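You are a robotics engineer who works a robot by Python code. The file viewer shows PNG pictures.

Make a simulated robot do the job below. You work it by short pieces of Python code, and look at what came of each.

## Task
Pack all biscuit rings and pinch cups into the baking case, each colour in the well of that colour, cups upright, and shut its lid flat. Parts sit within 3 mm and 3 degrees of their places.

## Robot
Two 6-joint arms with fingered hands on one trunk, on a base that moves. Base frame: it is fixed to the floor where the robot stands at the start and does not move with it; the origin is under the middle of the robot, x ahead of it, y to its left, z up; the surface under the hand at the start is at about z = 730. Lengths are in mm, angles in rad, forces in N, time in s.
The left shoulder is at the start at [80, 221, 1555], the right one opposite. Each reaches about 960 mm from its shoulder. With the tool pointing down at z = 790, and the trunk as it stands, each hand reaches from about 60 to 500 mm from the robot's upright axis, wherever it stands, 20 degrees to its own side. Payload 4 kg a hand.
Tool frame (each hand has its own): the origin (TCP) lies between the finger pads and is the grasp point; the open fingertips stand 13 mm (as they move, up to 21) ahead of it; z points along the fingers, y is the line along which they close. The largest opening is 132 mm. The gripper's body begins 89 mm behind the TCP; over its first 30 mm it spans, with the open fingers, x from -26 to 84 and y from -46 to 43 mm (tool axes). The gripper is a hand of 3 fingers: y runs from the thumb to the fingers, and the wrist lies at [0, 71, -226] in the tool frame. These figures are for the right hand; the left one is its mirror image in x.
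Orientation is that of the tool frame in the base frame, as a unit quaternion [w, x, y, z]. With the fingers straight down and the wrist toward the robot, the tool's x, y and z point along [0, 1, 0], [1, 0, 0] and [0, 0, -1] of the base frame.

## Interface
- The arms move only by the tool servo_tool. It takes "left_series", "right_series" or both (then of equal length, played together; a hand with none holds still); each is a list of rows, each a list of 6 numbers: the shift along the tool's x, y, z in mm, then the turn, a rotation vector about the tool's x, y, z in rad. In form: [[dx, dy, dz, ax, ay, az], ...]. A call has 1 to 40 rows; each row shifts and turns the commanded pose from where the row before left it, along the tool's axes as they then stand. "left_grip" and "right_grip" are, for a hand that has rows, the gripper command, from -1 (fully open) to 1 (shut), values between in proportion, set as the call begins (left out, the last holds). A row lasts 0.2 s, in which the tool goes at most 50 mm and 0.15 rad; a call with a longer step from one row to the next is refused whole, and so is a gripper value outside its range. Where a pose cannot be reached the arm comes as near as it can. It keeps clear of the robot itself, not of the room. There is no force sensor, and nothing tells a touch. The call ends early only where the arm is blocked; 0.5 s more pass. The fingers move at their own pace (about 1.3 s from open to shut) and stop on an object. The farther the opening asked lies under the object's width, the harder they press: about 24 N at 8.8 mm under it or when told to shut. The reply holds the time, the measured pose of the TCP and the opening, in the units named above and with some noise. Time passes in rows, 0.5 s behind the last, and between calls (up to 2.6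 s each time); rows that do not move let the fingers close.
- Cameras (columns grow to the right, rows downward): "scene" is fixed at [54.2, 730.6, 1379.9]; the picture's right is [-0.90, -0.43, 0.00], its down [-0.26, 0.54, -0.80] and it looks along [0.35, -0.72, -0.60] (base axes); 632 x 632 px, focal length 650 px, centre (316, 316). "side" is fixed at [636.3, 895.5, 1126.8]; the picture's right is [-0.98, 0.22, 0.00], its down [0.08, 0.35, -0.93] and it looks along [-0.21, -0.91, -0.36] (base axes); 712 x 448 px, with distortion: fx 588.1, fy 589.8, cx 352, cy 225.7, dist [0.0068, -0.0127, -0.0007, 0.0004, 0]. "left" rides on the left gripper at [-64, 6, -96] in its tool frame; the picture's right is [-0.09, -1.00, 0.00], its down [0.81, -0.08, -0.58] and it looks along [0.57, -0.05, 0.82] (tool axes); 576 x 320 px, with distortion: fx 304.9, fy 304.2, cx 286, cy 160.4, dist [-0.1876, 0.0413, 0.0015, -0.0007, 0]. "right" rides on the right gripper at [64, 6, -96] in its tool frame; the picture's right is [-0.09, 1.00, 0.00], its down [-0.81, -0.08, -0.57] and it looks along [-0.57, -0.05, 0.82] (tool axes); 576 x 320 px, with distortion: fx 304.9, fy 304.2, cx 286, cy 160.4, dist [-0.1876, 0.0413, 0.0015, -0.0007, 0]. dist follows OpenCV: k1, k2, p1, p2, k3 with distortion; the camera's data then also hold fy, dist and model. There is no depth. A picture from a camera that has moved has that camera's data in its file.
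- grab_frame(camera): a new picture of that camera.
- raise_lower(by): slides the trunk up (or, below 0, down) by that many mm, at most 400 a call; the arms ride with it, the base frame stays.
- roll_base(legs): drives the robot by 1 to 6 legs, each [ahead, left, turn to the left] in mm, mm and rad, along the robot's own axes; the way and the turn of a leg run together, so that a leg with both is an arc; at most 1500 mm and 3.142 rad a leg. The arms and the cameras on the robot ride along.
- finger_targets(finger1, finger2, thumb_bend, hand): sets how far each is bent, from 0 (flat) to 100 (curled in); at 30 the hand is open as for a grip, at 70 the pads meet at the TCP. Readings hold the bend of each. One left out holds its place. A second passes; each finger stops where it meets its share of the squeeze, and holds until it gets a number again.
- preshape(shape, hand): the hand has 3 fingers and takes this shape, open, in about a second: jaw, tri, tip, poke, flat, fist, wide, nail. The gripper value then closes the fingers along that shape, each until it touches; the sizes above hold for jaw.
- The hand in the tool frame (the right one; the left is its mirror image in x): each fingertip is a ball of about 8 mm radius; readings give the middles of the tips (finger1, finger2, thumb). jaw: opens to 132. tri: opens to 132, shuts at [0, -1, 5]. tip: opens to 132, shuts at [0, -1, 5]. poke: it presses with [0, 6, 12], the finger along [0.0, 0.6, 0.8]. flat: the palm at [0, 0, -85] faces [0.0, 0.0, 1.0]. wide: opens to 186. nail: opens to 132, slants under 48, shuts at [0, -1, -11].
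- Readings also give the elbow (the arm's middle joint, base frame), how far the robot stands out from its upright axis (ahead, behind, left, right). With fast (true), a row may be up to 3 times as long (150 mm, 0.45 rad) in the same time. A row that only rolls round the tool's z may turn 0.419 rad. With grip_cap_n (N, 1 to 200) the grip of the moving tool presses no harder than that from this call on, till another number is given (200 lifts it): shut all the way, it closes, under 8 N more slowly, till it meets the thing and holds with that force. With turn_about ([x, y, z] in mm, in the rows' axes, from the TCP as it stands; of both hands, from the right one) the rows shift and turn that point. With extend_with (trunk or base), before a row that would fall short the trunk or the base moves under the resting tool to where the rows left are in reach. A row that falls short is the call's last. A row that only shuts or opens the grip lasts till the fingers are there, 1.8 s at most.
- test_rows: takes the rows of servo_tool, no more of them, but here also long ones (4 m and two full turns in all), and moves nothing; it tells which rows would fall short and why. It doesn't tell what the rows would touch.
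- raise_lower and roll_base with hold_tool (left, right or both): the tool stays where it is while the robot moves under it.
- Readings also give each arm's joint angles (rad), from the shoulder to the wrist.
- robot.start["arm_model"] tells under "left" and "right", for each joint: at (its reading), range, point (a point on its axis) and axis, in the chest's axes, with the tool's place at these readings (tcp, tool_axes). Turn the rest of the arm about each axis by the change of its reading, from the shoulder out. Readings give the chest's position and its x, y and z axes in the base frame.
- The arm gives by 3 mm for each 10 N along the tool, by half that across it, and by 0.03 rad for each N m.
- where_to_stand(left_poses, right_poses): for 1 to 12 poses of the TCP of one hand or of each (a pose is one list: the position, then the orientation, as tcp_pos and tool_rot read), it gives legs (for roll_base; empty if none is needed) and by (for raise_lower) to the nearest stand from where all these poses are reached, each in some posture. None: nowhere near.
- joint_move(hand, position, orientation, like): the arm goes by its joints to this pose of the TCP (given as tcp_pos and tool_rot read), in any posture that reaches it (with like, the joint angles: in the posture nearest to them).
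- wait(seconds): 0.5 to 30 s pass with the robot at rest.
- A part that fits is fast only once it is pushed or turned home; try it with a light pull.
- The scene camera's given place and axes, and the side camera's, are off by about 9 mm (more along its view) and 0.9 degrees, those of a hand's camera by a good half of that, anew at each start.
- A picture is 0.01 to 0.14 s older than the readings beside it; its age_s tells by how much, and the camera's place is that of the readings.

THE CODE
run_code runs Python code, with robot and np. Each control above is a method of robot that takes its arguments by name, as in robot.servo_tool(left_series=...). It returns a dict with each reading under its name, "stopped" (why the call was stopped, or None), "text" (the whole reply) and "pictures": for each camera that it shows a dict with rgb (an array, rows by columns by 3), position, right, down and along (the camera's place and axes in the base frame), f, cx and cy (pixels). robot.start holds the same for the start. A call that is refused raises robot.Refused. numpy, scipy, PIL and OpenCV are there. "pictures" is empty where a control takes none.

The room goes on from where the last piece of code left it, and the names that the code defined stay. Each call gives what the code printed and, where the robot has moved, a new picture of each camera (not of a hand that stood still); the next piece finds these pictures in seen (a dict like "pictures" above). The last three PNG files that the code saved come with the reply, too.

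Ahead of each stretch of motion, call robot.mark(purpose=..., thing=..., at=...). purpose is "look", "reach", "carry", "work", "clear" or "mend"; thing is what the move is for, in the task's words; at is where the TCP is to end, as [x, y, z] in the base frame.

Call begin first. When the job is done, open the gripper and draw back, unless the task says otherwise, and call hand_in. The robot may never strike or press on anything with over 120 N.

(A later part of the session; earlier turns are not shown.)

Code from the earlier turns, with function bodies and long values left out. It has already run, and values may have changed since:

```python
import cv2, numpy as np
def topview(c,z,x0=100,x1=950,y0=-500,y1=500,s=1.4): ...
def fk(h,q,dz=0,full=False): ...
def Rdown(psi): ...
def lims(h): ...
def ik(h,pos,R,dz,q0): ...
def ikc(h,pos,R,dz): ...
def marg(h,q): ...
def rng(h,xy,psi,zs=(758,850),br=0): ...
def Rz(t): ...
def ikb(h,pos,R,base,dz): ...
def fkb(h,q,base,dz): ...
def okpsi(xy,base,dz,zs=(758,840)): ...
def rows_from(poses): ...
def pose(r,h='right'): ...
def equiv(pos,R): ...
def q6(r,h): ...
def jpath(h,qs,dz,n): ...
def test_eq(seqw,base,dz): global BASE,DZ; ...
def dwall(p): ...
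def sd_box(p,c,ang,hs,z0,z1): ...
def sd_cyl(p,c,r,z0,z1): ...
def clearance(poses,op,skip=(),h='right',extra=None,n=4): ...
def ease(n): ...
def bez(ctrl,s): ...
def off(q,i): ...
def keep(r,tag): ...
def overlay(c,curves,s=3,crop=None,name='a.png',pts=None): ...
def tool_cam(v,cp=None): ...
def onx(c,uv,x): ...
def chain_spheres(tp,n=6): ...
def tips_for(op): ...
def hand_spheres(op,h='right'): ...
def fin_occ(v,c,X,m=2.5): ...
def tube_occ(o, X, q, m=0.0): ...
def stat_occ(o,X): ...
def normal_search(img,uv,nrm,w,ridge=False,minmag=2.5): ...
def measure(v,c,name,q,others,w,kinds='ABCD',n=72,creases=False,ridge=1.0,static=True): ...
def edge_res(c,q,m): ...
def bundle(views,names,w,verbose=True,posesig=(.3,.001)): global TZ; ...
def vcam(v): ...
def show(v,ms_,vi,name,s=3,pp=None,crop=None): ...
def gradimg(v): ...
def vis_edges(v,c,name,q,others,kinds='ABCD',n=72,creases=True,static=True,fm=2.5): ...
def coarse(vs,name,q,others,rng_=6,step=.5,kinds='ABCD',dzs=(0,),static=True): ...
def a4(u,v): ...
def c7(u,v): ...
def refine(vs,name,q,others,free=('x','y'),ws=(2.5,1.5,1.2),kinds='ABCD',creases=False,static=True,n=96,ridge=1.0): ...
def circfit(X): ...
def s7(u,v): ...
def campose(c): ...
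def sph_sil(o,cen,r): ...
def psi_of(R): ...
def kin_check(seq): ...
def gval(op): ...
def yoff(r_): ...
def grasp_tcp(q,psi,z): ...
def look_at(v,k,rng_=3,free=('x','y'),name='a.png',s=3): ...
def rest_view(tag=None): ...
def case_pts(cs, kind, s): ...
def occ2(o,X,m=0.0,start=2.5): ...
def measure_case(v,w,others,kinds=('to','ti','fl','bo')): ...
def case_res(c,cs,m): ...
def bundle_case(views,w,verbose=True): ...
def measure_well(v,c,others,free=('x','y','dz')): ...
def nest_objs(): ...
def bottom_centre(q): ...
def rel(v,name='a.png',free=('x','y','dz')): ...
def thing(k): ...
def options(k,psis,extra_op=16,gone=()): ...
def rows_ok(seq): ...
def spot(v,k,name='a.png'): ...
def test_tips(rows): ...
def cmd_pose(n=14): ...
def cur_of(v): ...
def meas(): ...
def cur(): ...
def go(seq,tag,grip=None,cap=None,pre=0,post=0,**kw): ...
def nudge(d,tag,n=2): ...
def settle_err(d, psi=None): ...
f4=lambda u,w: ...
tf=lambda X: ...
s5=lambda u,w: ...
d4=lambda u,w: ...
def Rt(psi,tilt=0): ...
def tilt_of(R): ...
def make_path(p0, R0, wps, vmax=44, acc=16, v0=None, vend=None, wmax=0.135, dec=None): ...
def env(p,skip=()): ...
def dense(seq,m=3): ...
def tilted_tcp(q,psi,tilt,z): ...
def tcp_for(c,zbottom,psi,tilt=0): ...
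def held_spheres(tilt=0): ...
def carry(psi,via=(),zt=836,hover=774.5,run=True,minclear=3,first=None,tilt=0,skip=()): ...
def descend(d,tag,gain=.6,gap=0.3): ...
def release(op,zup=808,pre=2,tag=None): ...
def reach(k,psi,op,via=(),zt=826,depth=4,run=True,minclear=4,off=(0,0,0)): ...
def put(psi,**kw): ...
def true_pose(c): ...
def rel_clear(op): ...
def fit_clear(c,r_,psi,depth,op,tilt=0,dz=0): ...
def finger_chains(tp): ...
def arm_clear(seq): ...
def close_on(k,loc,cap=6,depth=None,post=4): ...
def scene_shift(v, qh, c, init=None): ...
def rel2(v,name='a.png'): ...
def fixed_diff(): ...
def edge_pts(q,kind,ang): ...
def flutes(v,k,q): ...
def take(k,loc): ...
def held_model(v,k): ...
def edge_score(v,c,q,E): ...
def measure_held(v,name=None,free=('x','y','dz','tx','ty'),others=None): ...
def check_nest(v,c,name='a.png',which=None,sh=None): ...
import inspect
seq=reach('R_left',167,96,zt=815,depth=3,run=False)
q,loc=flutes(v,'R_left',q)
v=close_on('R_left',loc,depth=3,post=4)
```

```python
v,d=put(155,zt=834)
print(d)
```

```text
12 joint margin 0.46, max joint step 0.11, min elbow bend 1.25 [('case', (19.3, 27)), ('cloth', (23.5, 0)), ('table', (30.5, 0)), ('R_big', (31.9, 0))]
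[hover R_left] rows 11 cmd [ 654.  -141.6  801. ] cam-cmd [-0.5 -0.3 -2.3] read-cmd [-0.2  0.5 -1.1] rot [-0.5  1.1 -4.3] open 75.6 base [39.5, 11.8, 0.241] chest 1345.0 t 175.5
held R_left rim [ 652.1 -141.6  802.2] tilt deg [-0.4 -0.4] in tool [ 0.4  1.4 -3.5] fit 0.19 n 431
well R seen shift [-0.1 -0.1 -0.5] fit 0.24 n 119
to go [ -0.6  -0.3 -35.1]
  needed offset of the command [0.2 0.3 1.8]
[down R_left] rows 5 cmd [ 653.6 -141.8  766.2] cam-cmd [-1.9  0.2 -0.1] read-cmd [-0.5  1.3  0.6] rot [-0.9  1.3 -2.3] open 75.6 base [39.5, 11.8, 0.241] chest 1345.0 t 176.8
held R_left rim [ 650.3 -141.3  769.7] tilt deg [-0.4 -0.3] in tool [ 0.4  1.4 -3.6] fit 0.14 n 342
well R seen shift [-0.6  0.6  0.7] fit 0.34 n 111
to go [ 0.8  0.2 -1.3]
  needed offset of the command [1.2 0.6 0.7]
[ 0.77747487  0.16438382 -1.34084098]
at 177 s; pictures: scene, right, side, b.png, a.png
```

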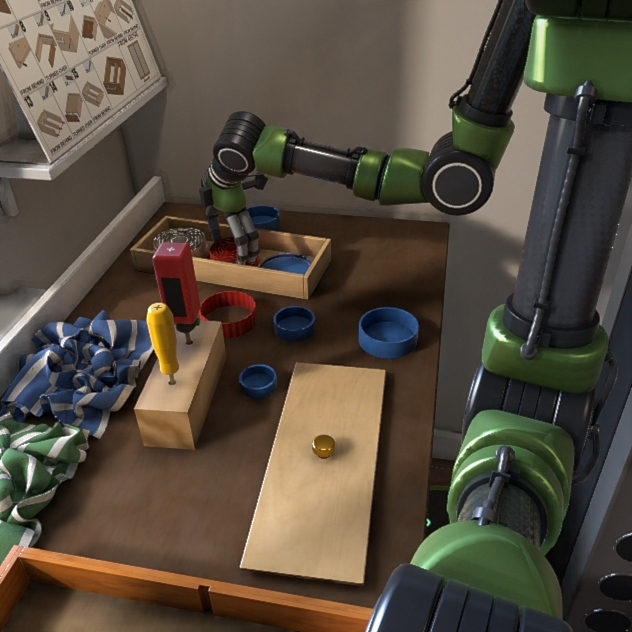

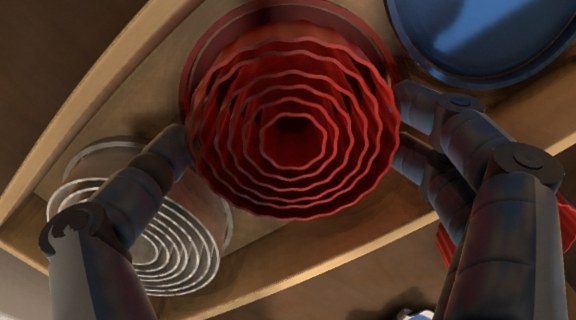

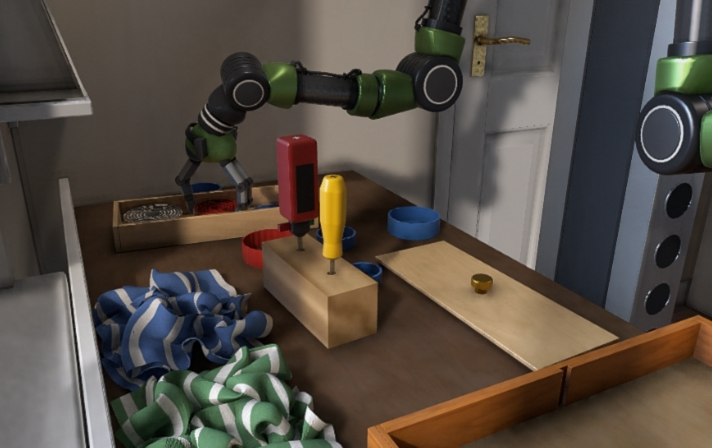

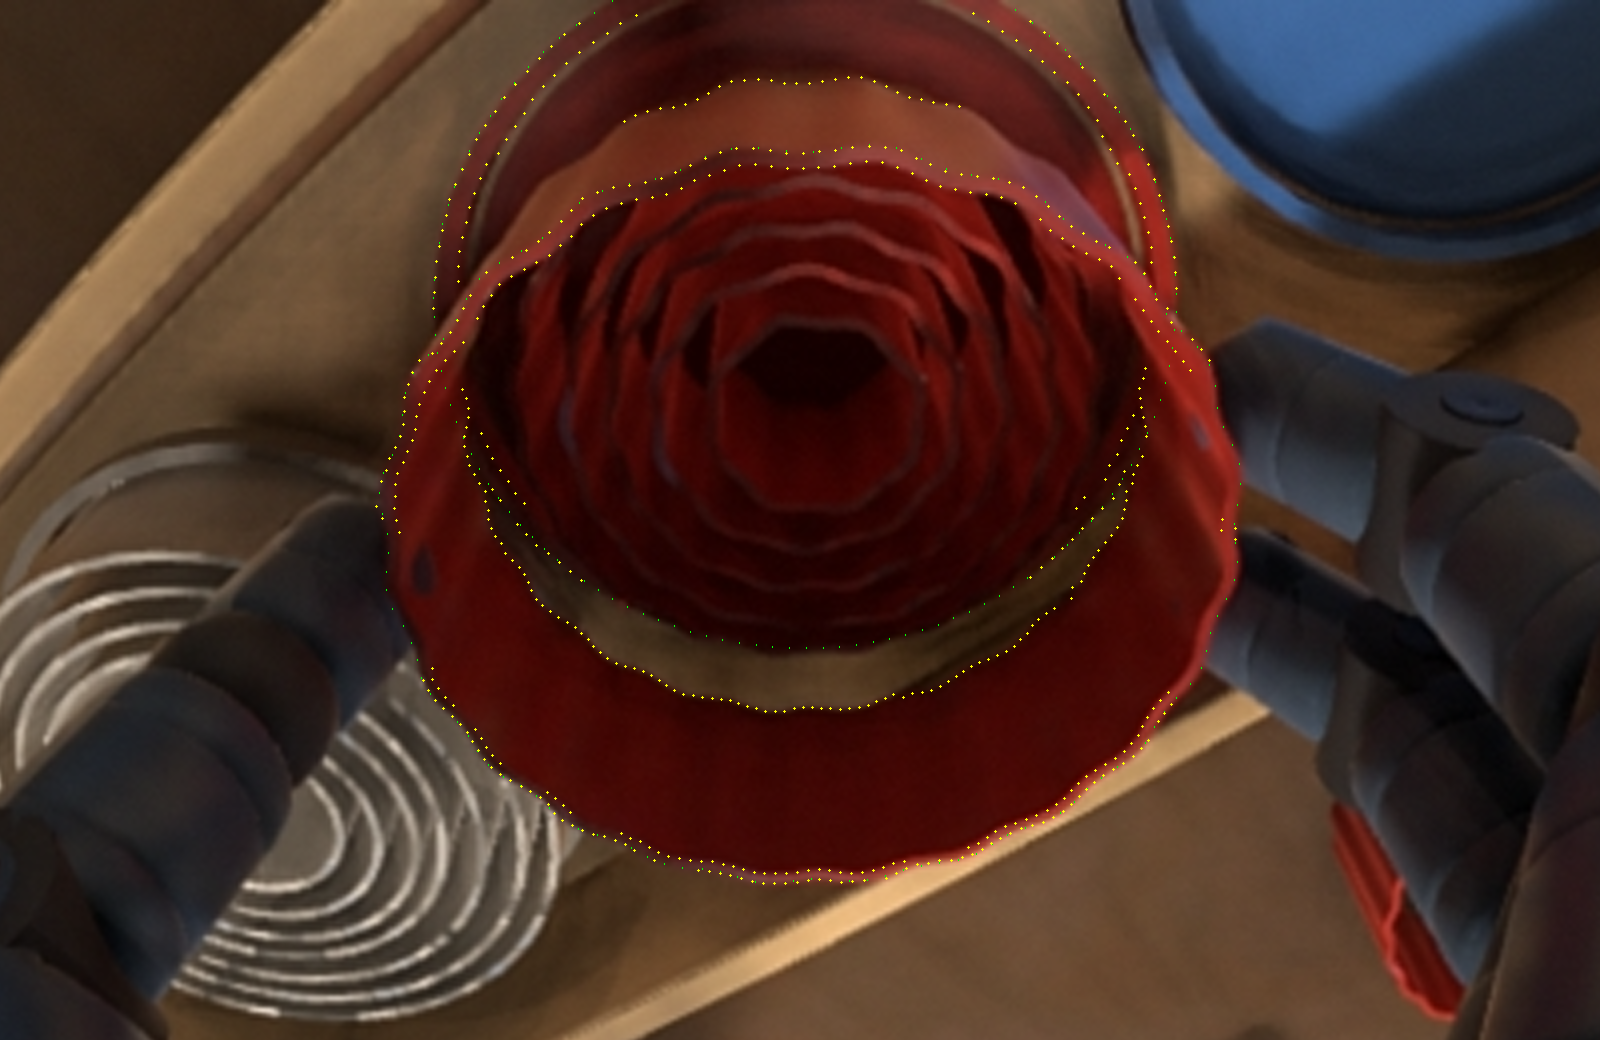

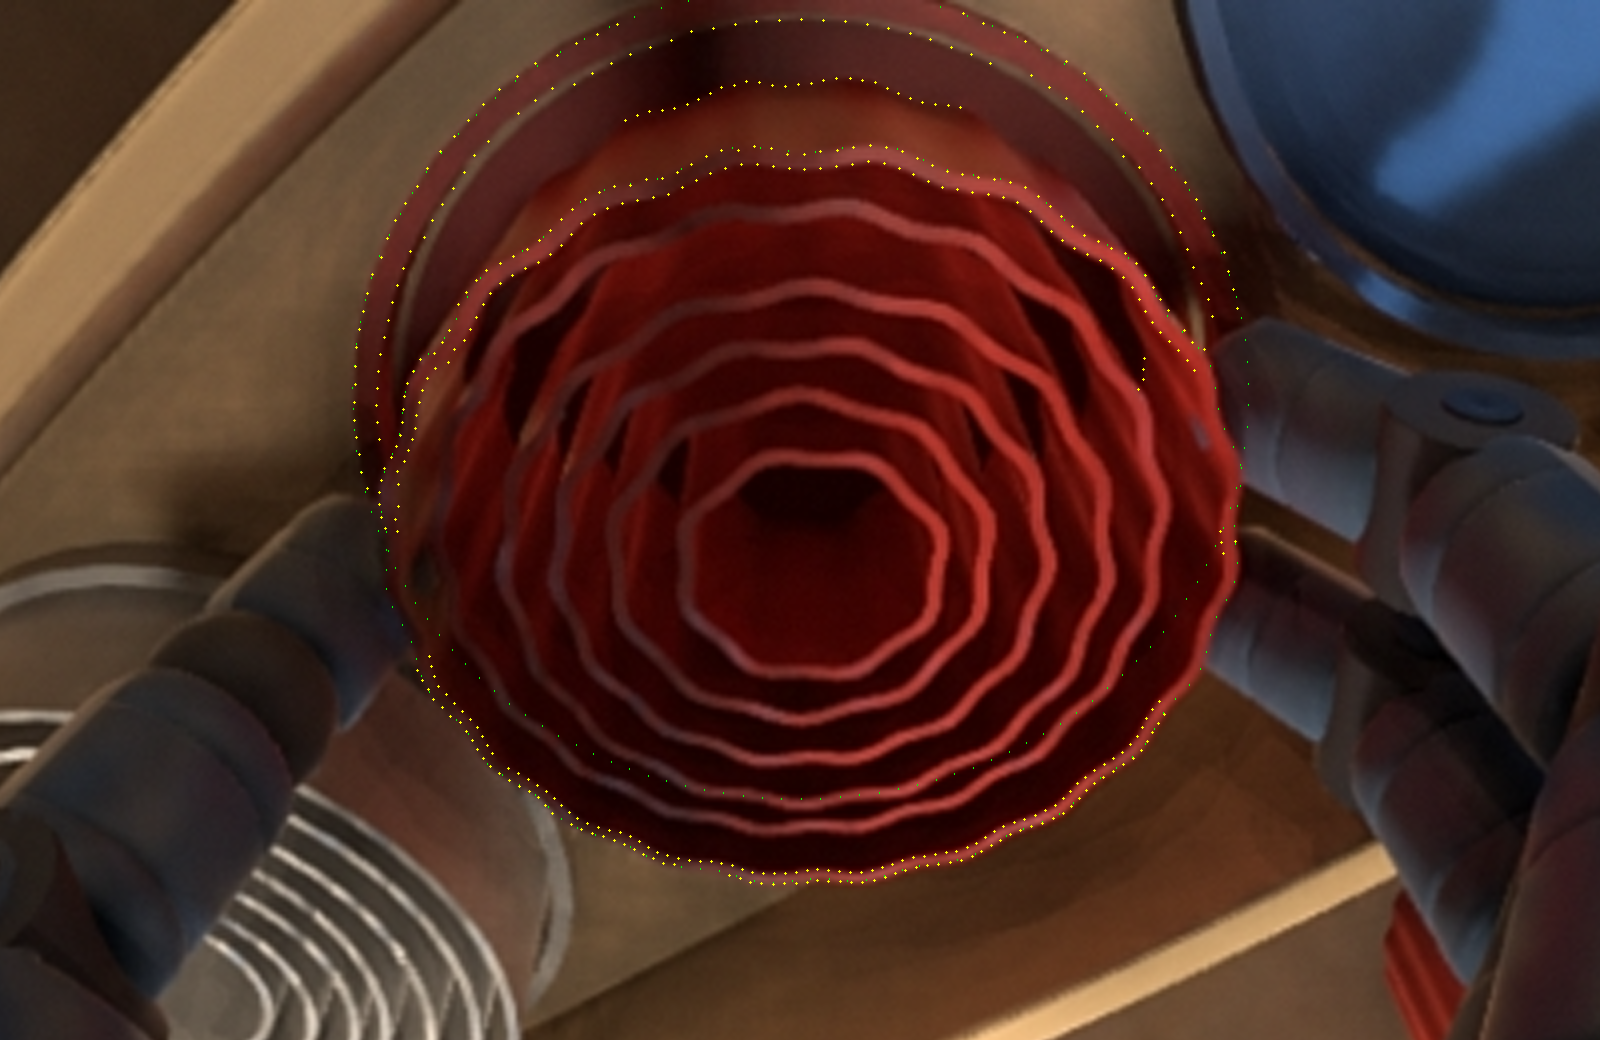

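```python
print(rel_clear(89))
v=release(89)
print(check_nest(v,'R'))
options('R_big',[140,145,150,155,160,165])
seq=reach('R_big',155,107,zt=815,depth=2.5,run=False)
print(arm_clear(seq))
```

```text
[('case', (9.7, 0)), ('table', (21.0, 0))]
[left R_left] rows 6 cmd [ 653.6 -141.8  808. ] cam-cmd [ 1.1 -0.7 -2.4] read-cmd [-0.2  1.  -0.9] rot [-0.5  1.2 -3.6] open 89.3 base [39.5, 11.8, 0.241] chest 1345.0 t 179.2
well R seen shift [ 1.   0.2 -0.5] fit 0.18 n 111
  R_tiny off centre [-0.7  0.3] fit 0.08 | z free: off [-0.7  0.3  0. ] 0.08
  R_small off centre [ 0.2 -0.3] fit 0.12 | z free: off [ 0.2 -0.3 -0. ] 0.12
  R_med off centre [0.4 0.2] fit 0.23 | z free: off [ 0.5  0.5 -0.8] 0.08
  R_dark off centre [0.2 0.9] fit 0.1 | z free: off [0.2 0.8 0.2] 0.09
  R_far off centre [ 0.  -0.7] fit 0.1 | z free: off [ 0.  -0.6 -0.1] 0.1
  R_left off centre [-0.3  0.3] fit 0.16 | z free: off [-0.4  0.2  0.2] 0.16
0.9249787040733035
R_big 140 joint margin 0.35, max joint step 0.06, min elbow bend 1.60 [('table', (10.7, 0)), ('block', (23.0, 0)), ('redtool', (28.1, 0)), ('B_med', (36.2, 0))]
R_big 145 joint margin 0.40, max joint step 0.06, min elbow bend 1.62 [('table', (10.7, 0)), ('block', (26.7, 0)), ('B_med', (30.9, 0)), ('redtool', (33.6, 0))]
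R_big 150 joint margin 0.45, max joint step 0.06, min elbow bend 1.63 [('table', (10.7, 0)), ('B_med', (26.0, 0)), ('block', (31.2, 0)), ('redtool', (39.3, 0))]
R_big 155 joint margin 0.50, max joint step 0.06, min elbow bend 1.65 [('table', (10.7, 0)), ('B_med', (21.3, 0)), ('block', (36.1, 0)), ('redtool', (45.2, 0))]
R_big 160 joint margin 0.54, max joint step 0.06, min elbow bend 1.67 [('table', (10.7, 0)), ('B_med', (17.2, 0)), ('block', (40.7, 0)), ('redtool', (51.2, 0))]
R_big 165 joint margin 0.59, max joint step 0.06, min elbow bend 1.68 [('table', (10.7, 0)), ('B_med', (13.6, 0)), ('block', (45.3, 0)), ('redtool', (57.2, 0))]
10 joint margin 0.47, max joint step 0.10, min elbow bend 1.65 [('table', (12.2, 27)), ('case', (17.2, 4)), ('B_med', (21.6, 27)), ('block', (36.1, 21))]
[('redtool', 43, 9), ('yellow', 134, 9), ('block', 136, 9)]
at 179 s; pictures: scene, right, side, a.png
```

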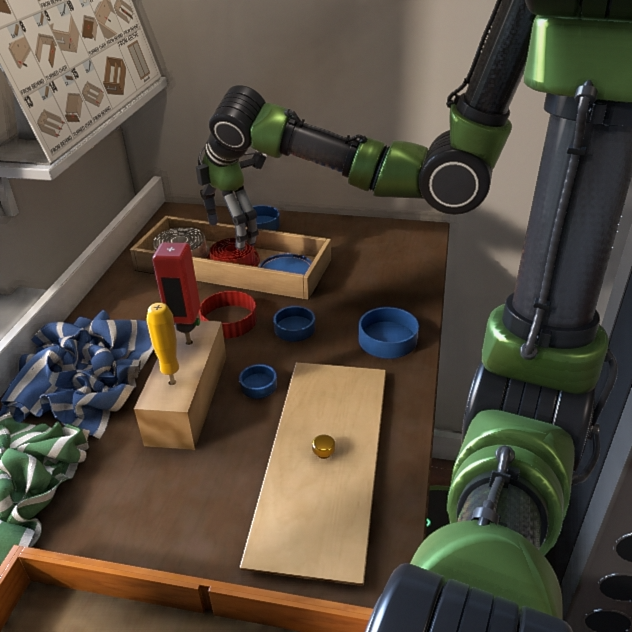

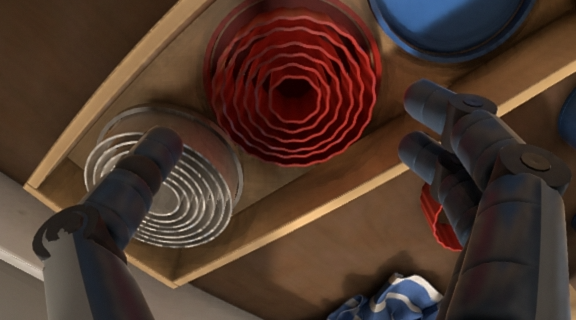

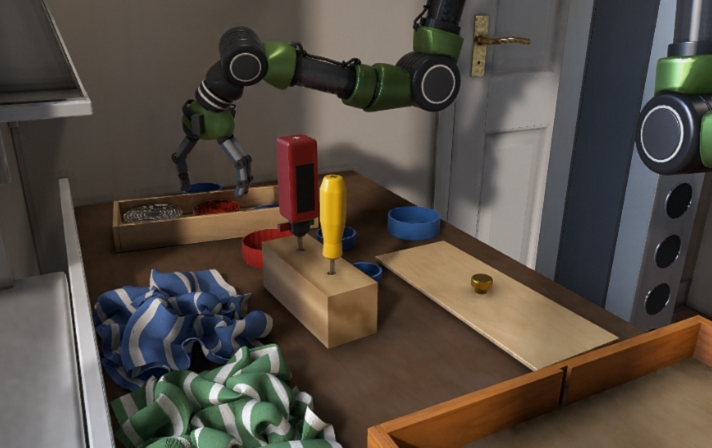

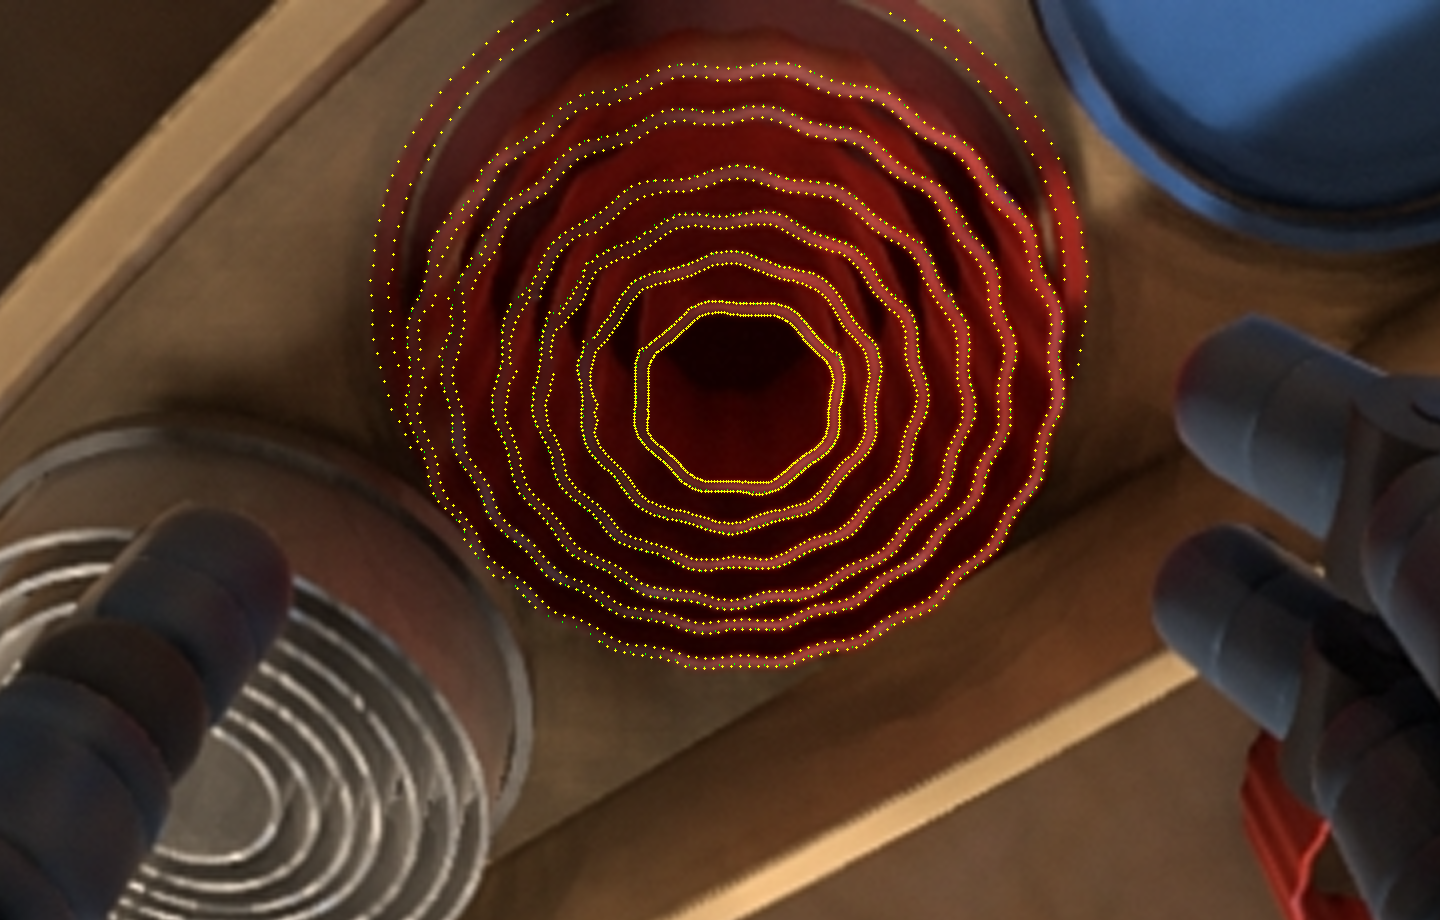

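```python
v=reach('R_big',156,108,zt=815,depth=2.5)
q,loc,e=spot(v,'R_big')
q,loc=flutes(v,'R_big',q)
print(q)
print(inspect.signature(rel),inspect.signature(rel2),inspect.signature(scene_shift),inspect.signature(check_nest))
```

```text
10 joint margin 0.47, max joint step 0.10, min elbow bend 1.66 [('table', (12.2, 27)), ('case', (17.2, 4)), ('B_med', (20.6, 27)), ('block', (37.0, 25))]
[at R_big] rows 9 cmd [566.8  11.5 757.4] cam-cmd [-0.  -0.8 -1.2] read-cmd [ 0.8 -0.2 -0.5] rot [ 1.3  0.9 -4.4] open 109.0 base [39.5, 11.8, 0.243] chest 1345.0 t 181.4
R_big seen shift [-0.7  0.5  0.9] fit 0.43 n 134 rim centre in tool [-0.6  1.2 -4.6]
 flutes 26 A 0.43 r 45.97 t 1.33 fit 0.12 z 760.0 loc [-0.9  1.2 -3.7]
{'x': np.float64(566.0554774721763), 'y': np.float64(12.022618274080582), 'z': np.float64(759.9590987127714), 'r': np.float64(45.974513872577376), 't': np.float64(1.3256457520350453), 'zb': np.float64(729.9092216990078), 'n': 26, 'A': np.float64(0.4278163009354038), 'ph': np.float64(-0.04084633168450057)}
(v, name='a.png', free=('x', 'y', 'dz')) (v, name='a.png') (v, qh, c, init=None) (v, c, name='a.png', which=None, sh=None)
at 181 s; pictures: scene, right, side, a.png
```

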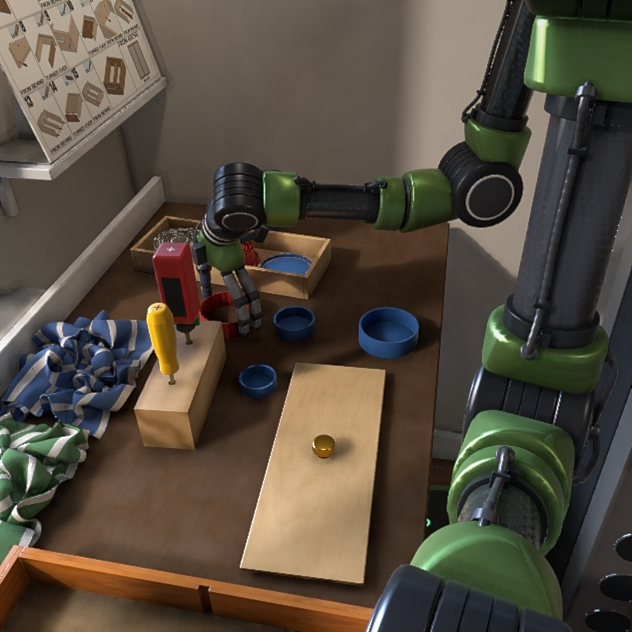

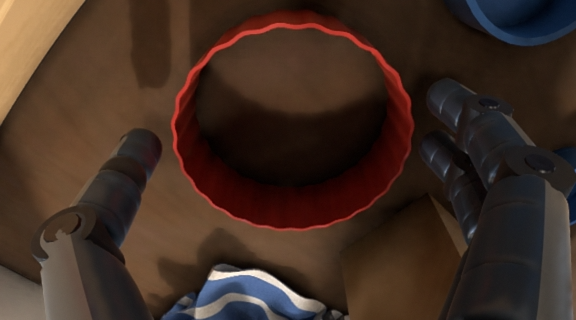

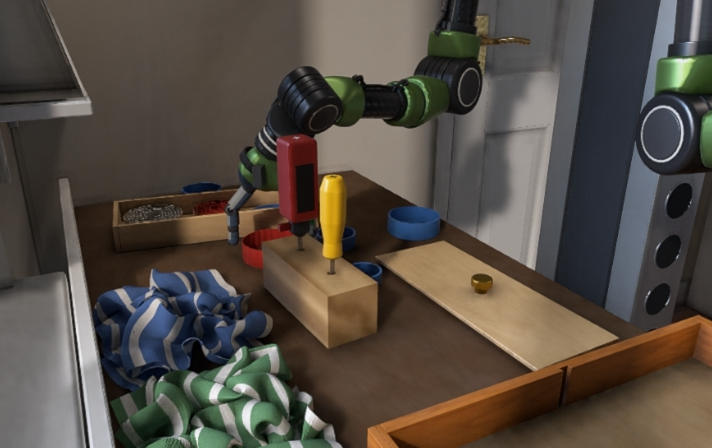

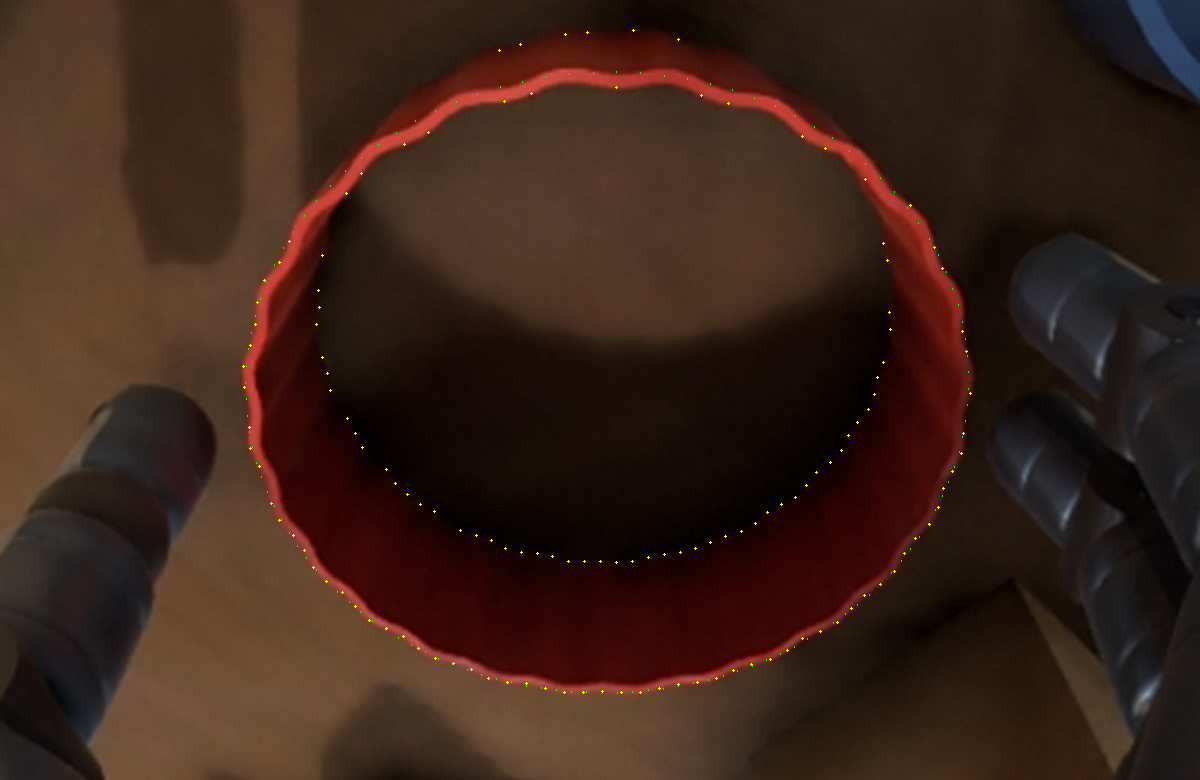

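```python
v=close_on('R_big',loc,depth=3,post=4)
r_=carry(156,zt=834,run=False)
print(arm_clear(r_))
```

```text
[grip R_big] rows 5 cmd [566.6  12.5 758. ] cam-cmd [ 0.1 -0.8 -0.6] read-cmd [0.7 0.7 0.1] rot [ 1.2  0.1 -3.5] open 87.8 base [39.5, 11.8, 0.241] chest 1345.0 t 183.0
held R_big rim [564.7  11.3 760.3] tilt deg [-0.  -0.3] in tool [ 1.2  1.6 -3. ] fit 0.15 n 451
 tips [[12.5, 53.1, 5.0], [-11.7, 52.4, 4.4], [0.9, -51.8, 4.0]]
12 joint margin 0.45, max joint step 0.10, min elbow bend 1.66 [('case', (13.9, 27)), ('table', (31.1, 0)), ('B_med', (34.1, 0)), ('block', (37.5, 0))]
[('redtool', 43, 0), ('yellow', 134, 0), ('block', 136, 0)]
at 183 s; pictures: scene, right, side
```

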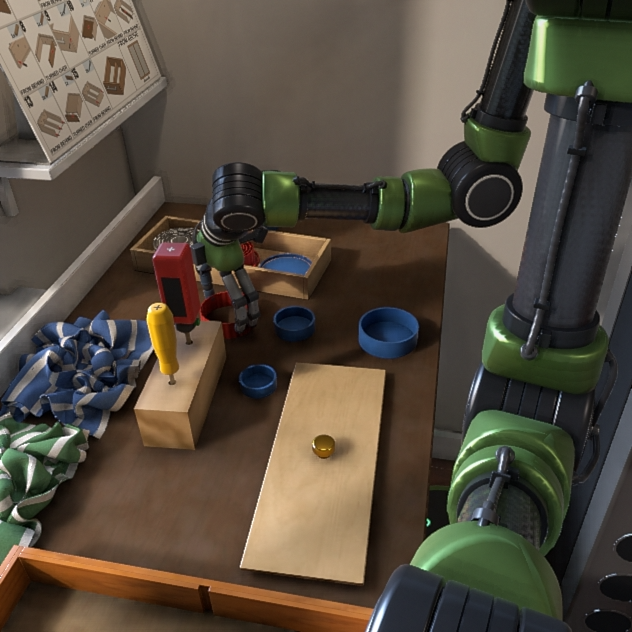

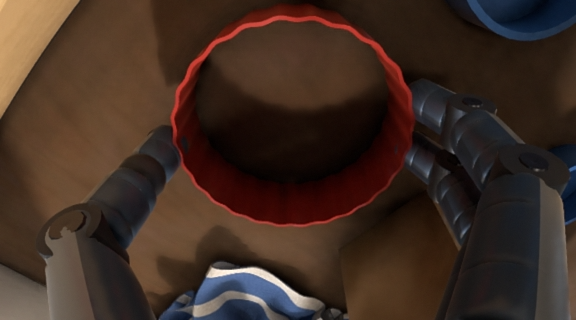

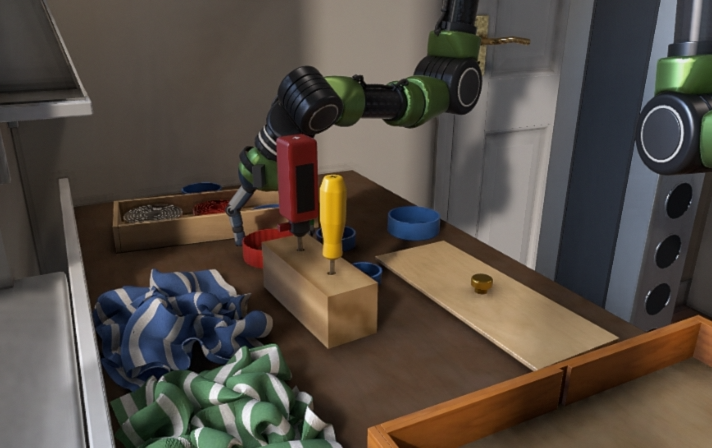

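```python
v=carry(156,zt=834)
d,qh,qw=rel2(v)
print(d)
```

```text
12 joint margin 0.45, max joint step 0.10, min elbow bend 1.66 [('case', (13.9, 27)), ('table', (31.1, 0)), ('B_med', (34.1, 0)), ('block', (37.5, 0))]
[hover R_big] rows 11 cmd [ 654.4 -141.   801.6] cam-cmd [-0.3  0.3 -0.1] read-cmd [0.3 1.  1.3] rot [-4.7  2.8 -3. ] open 86.9 base [39.5, 11.8, 0.241] chest 1345.0 t 185.8
held R_big rim [ 652.3 -141.   804.5] tilt deg [-1.2  0.2] in tool [ 1.   1.5 -3. ] fit 0.17 n 416
well R seen shift [0.6 1.  0. ] fit 0.43 n 57
to go [  0.1   0.7 -36.9]
scene shift [-0.2 -0.  -0.3] fit 0.19 n 862
to go (all edges) [ -0.6  -0.4 -37.2]
[ -0.59292567  -0.36985572 -37.16947066]
at 186 s; pictures: scene, right, side, a.png
```

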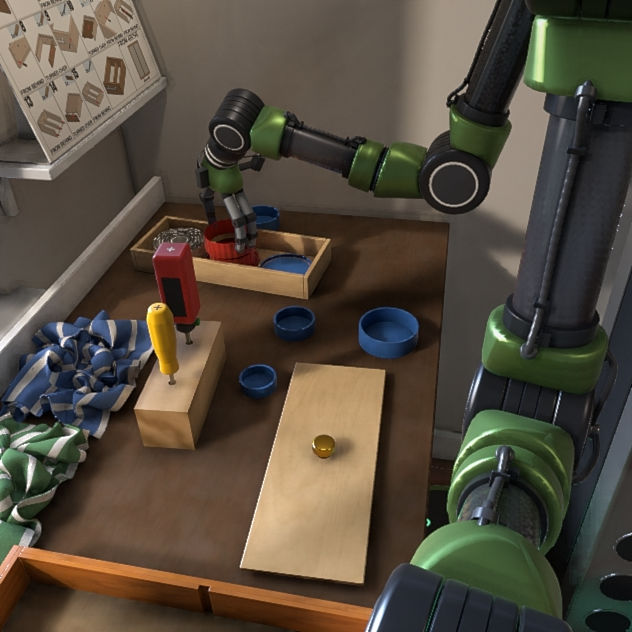

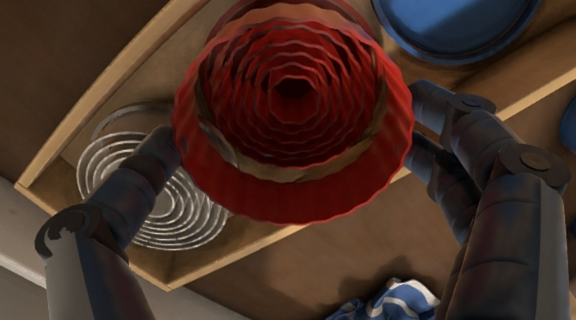

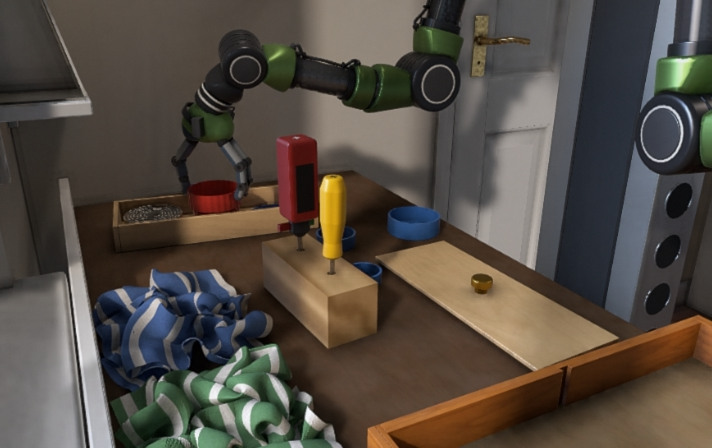

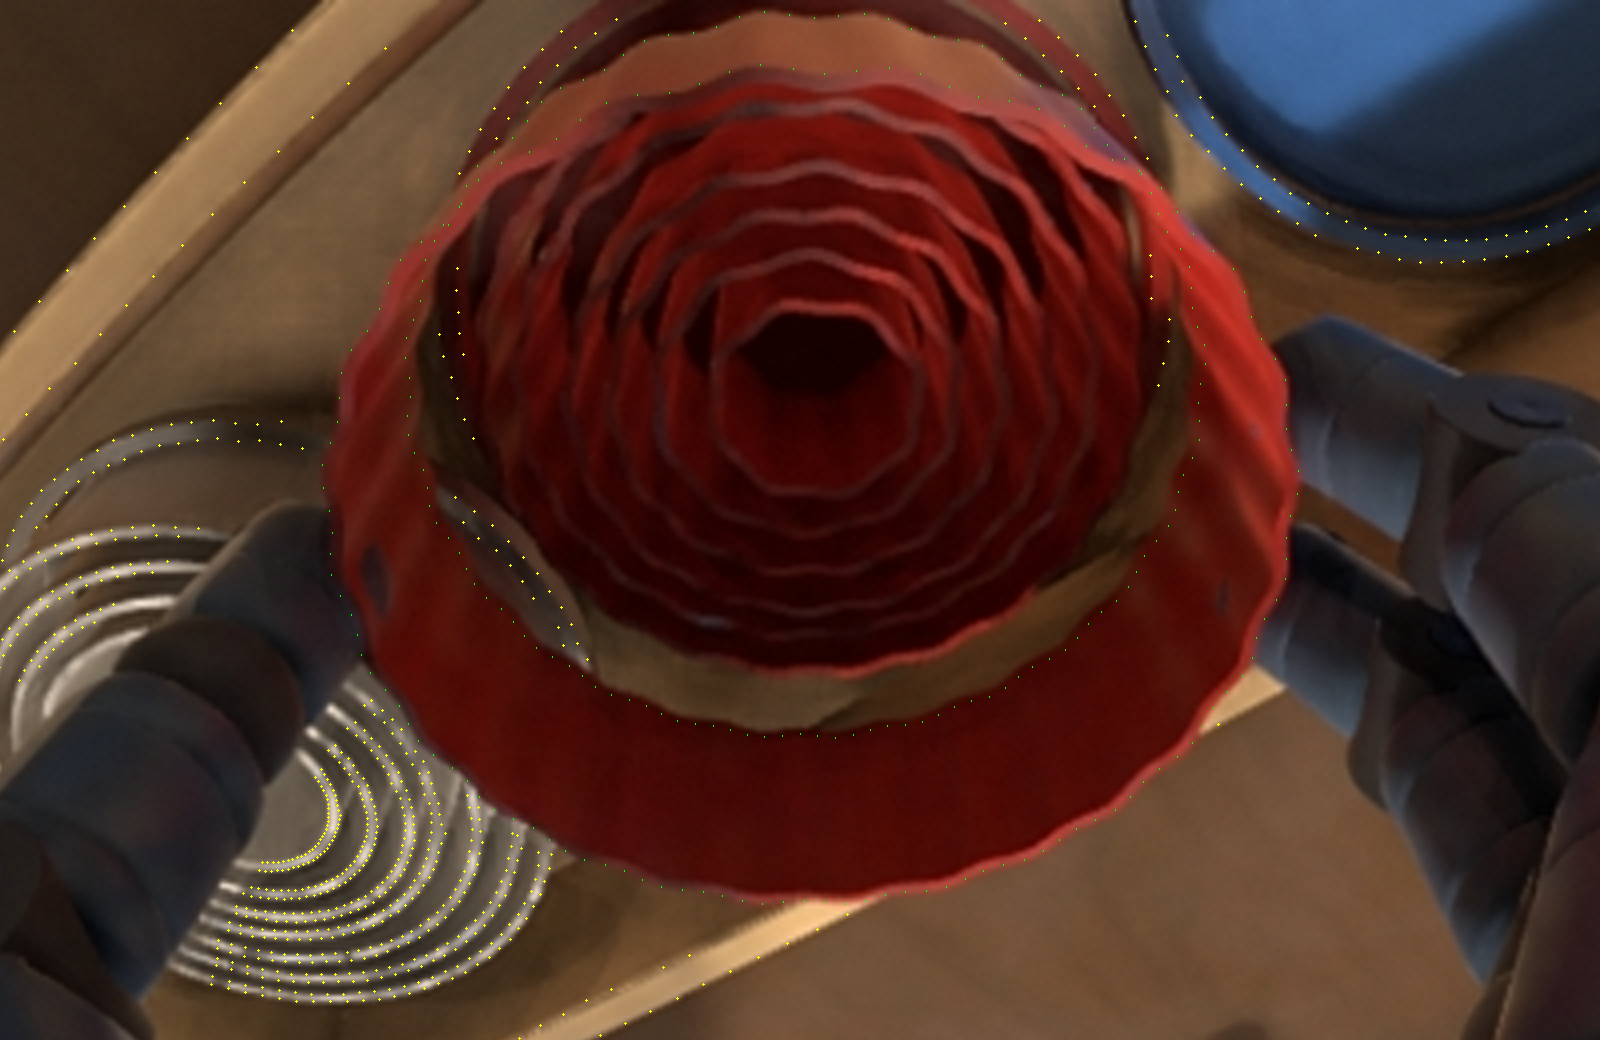

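```python
v=descend(d,'down R_big',gain=.8,gap=9)
d,qh,qw=rel2(v)
print(d)
```

```text
[down R_big] rows 5 cmd [ 653.9 -141.3  773.4] cam-cmd [-0.8 -0.1  1.1] read-cmd [-1.   0.9 -0.5] rot [-3.3  3.4 -4. ] open 86.9 base [39.5, 11.8, 0.241] chest 1345.0 t 187.1
held R_big rim [ 651.3 -141.7  777.6] tilt deg [-1.2  0.4] in tool [ 1.   1.4 -3.1] fit 0.17 n 321
well R seen shift [ 0.1  0.2 -0.7] fit 0.15 n 54
to go [  0.8   0.6 -10.6]
scene shift [0.1 0.2 0.5] fit 0.2 n 764
to go (all edges) [ 0.7  0.6 -9.4]
[ 0.72764572  0.55283355 -9.38562104]
at 187 s; pictures: scene, right, side, a.png
```

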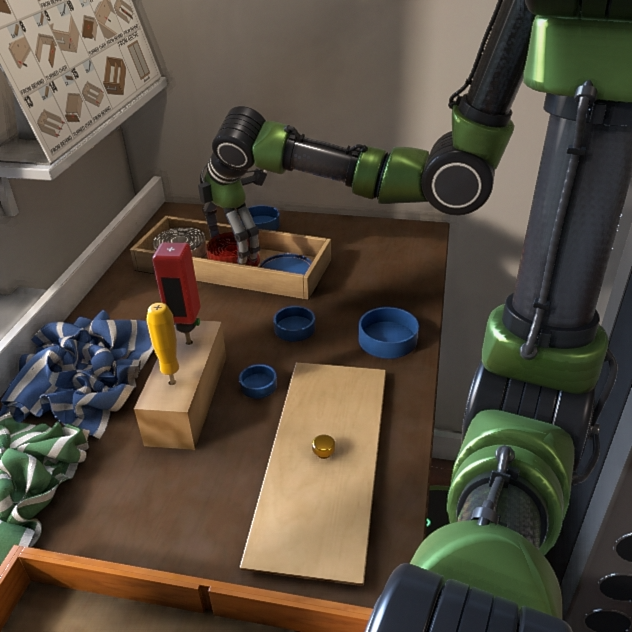

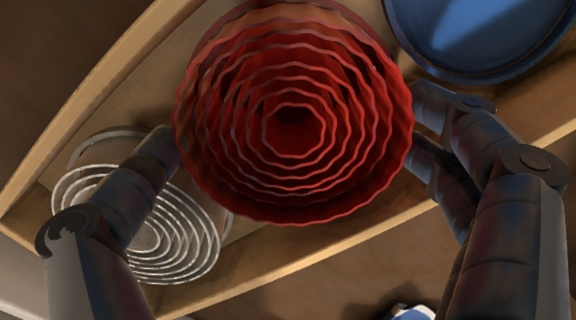

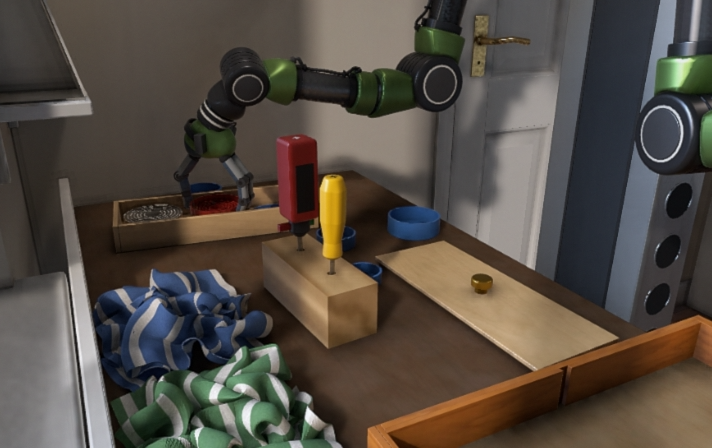

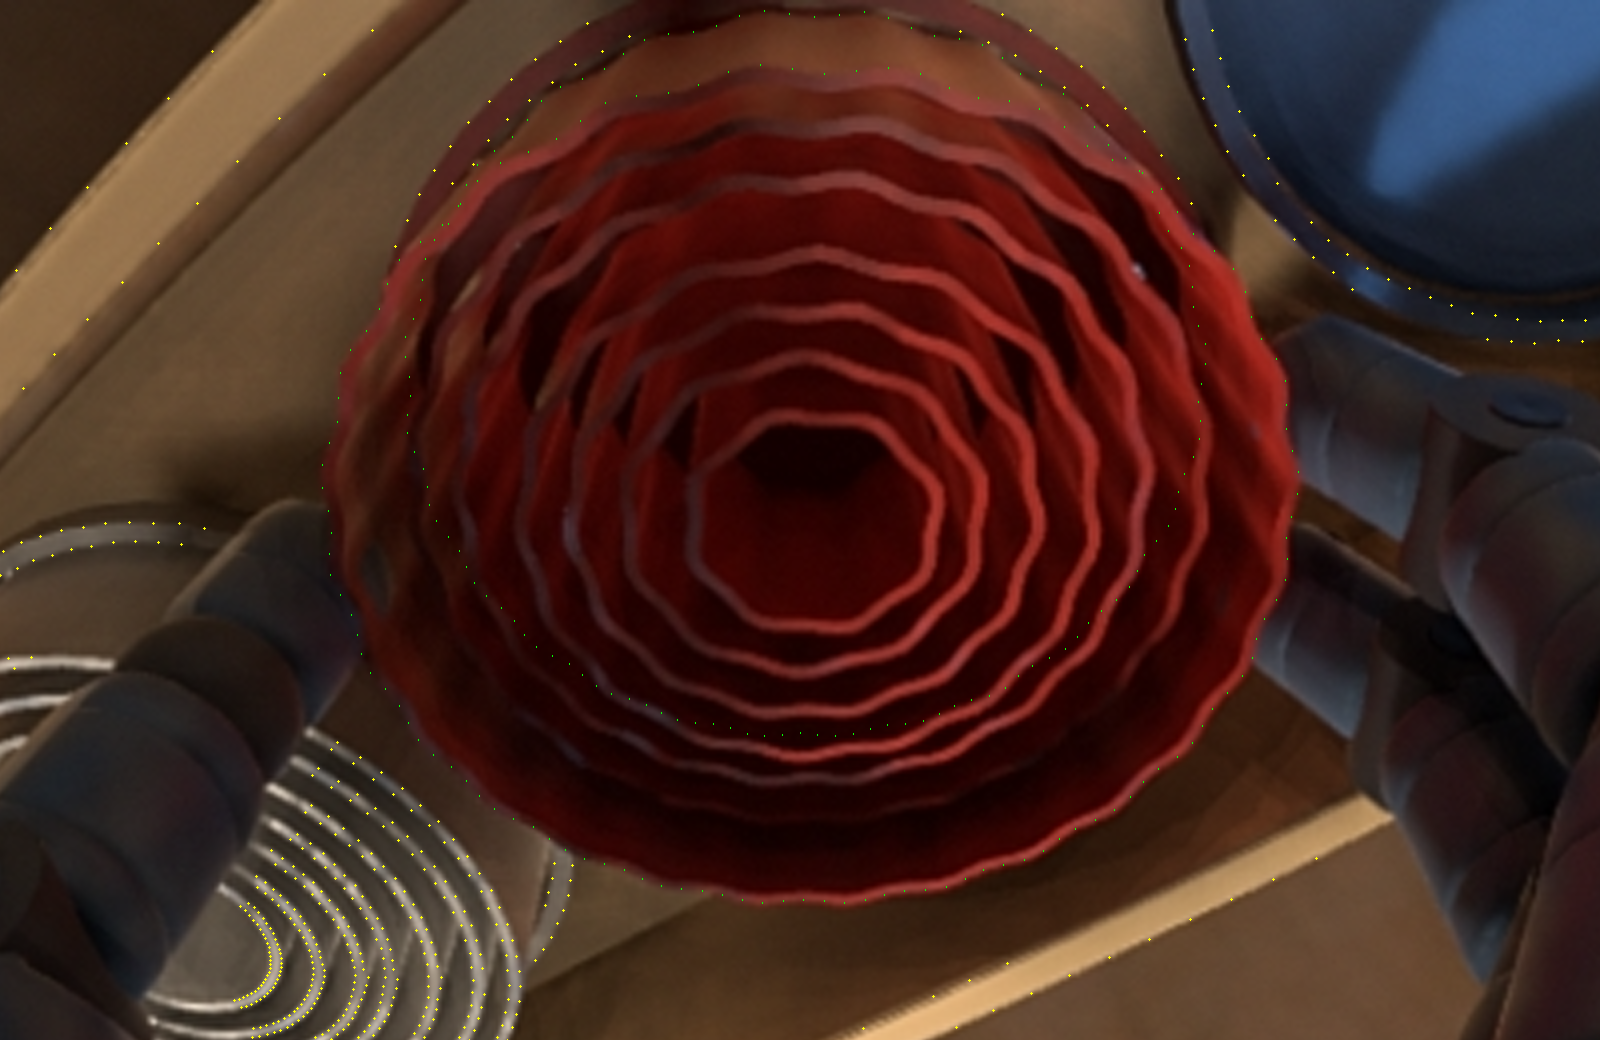

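```python
v=nudge(np.array([0.7,0.55,-9.0]),'seat R_big',n=3)
d,qh,qw=rel2(v)
print(d, rel_clear(99))
```

```text
[seat R_big] rows 3 cmd [ 654.6 -140.7  764.4] cam-cmd [ 0.3 -0.3  0.6] read-cmd [0.6 0.7 1.7] rot [-2.9  2.9 -3.1] open 86.9 base [39.5, 11.8, 0.241] chest 1345.0 t 188.0
held R_big rim [ 653.1 -141.5  768.1] tilt deg [-0.3 -0. ] in tool [ 1.2  1.5 -3.1] fit 0.16 n 316
well R seen shift [ 1.2  0.8 -3.3] fit 0.17 n 48
to go [-0.1  0.4 -3.7]
scene shift [ 1.1  0.9 -2.7] fit 0.47 n 539
to go (all edges) [-0.2  0.6 -3.1]
[-0.17455182  0.63363306 -3.09209064] [('case', (7.9, 0)), ('table', (19.2, 0))]
at 188 s; pictures: scene, right, side, a.png
```

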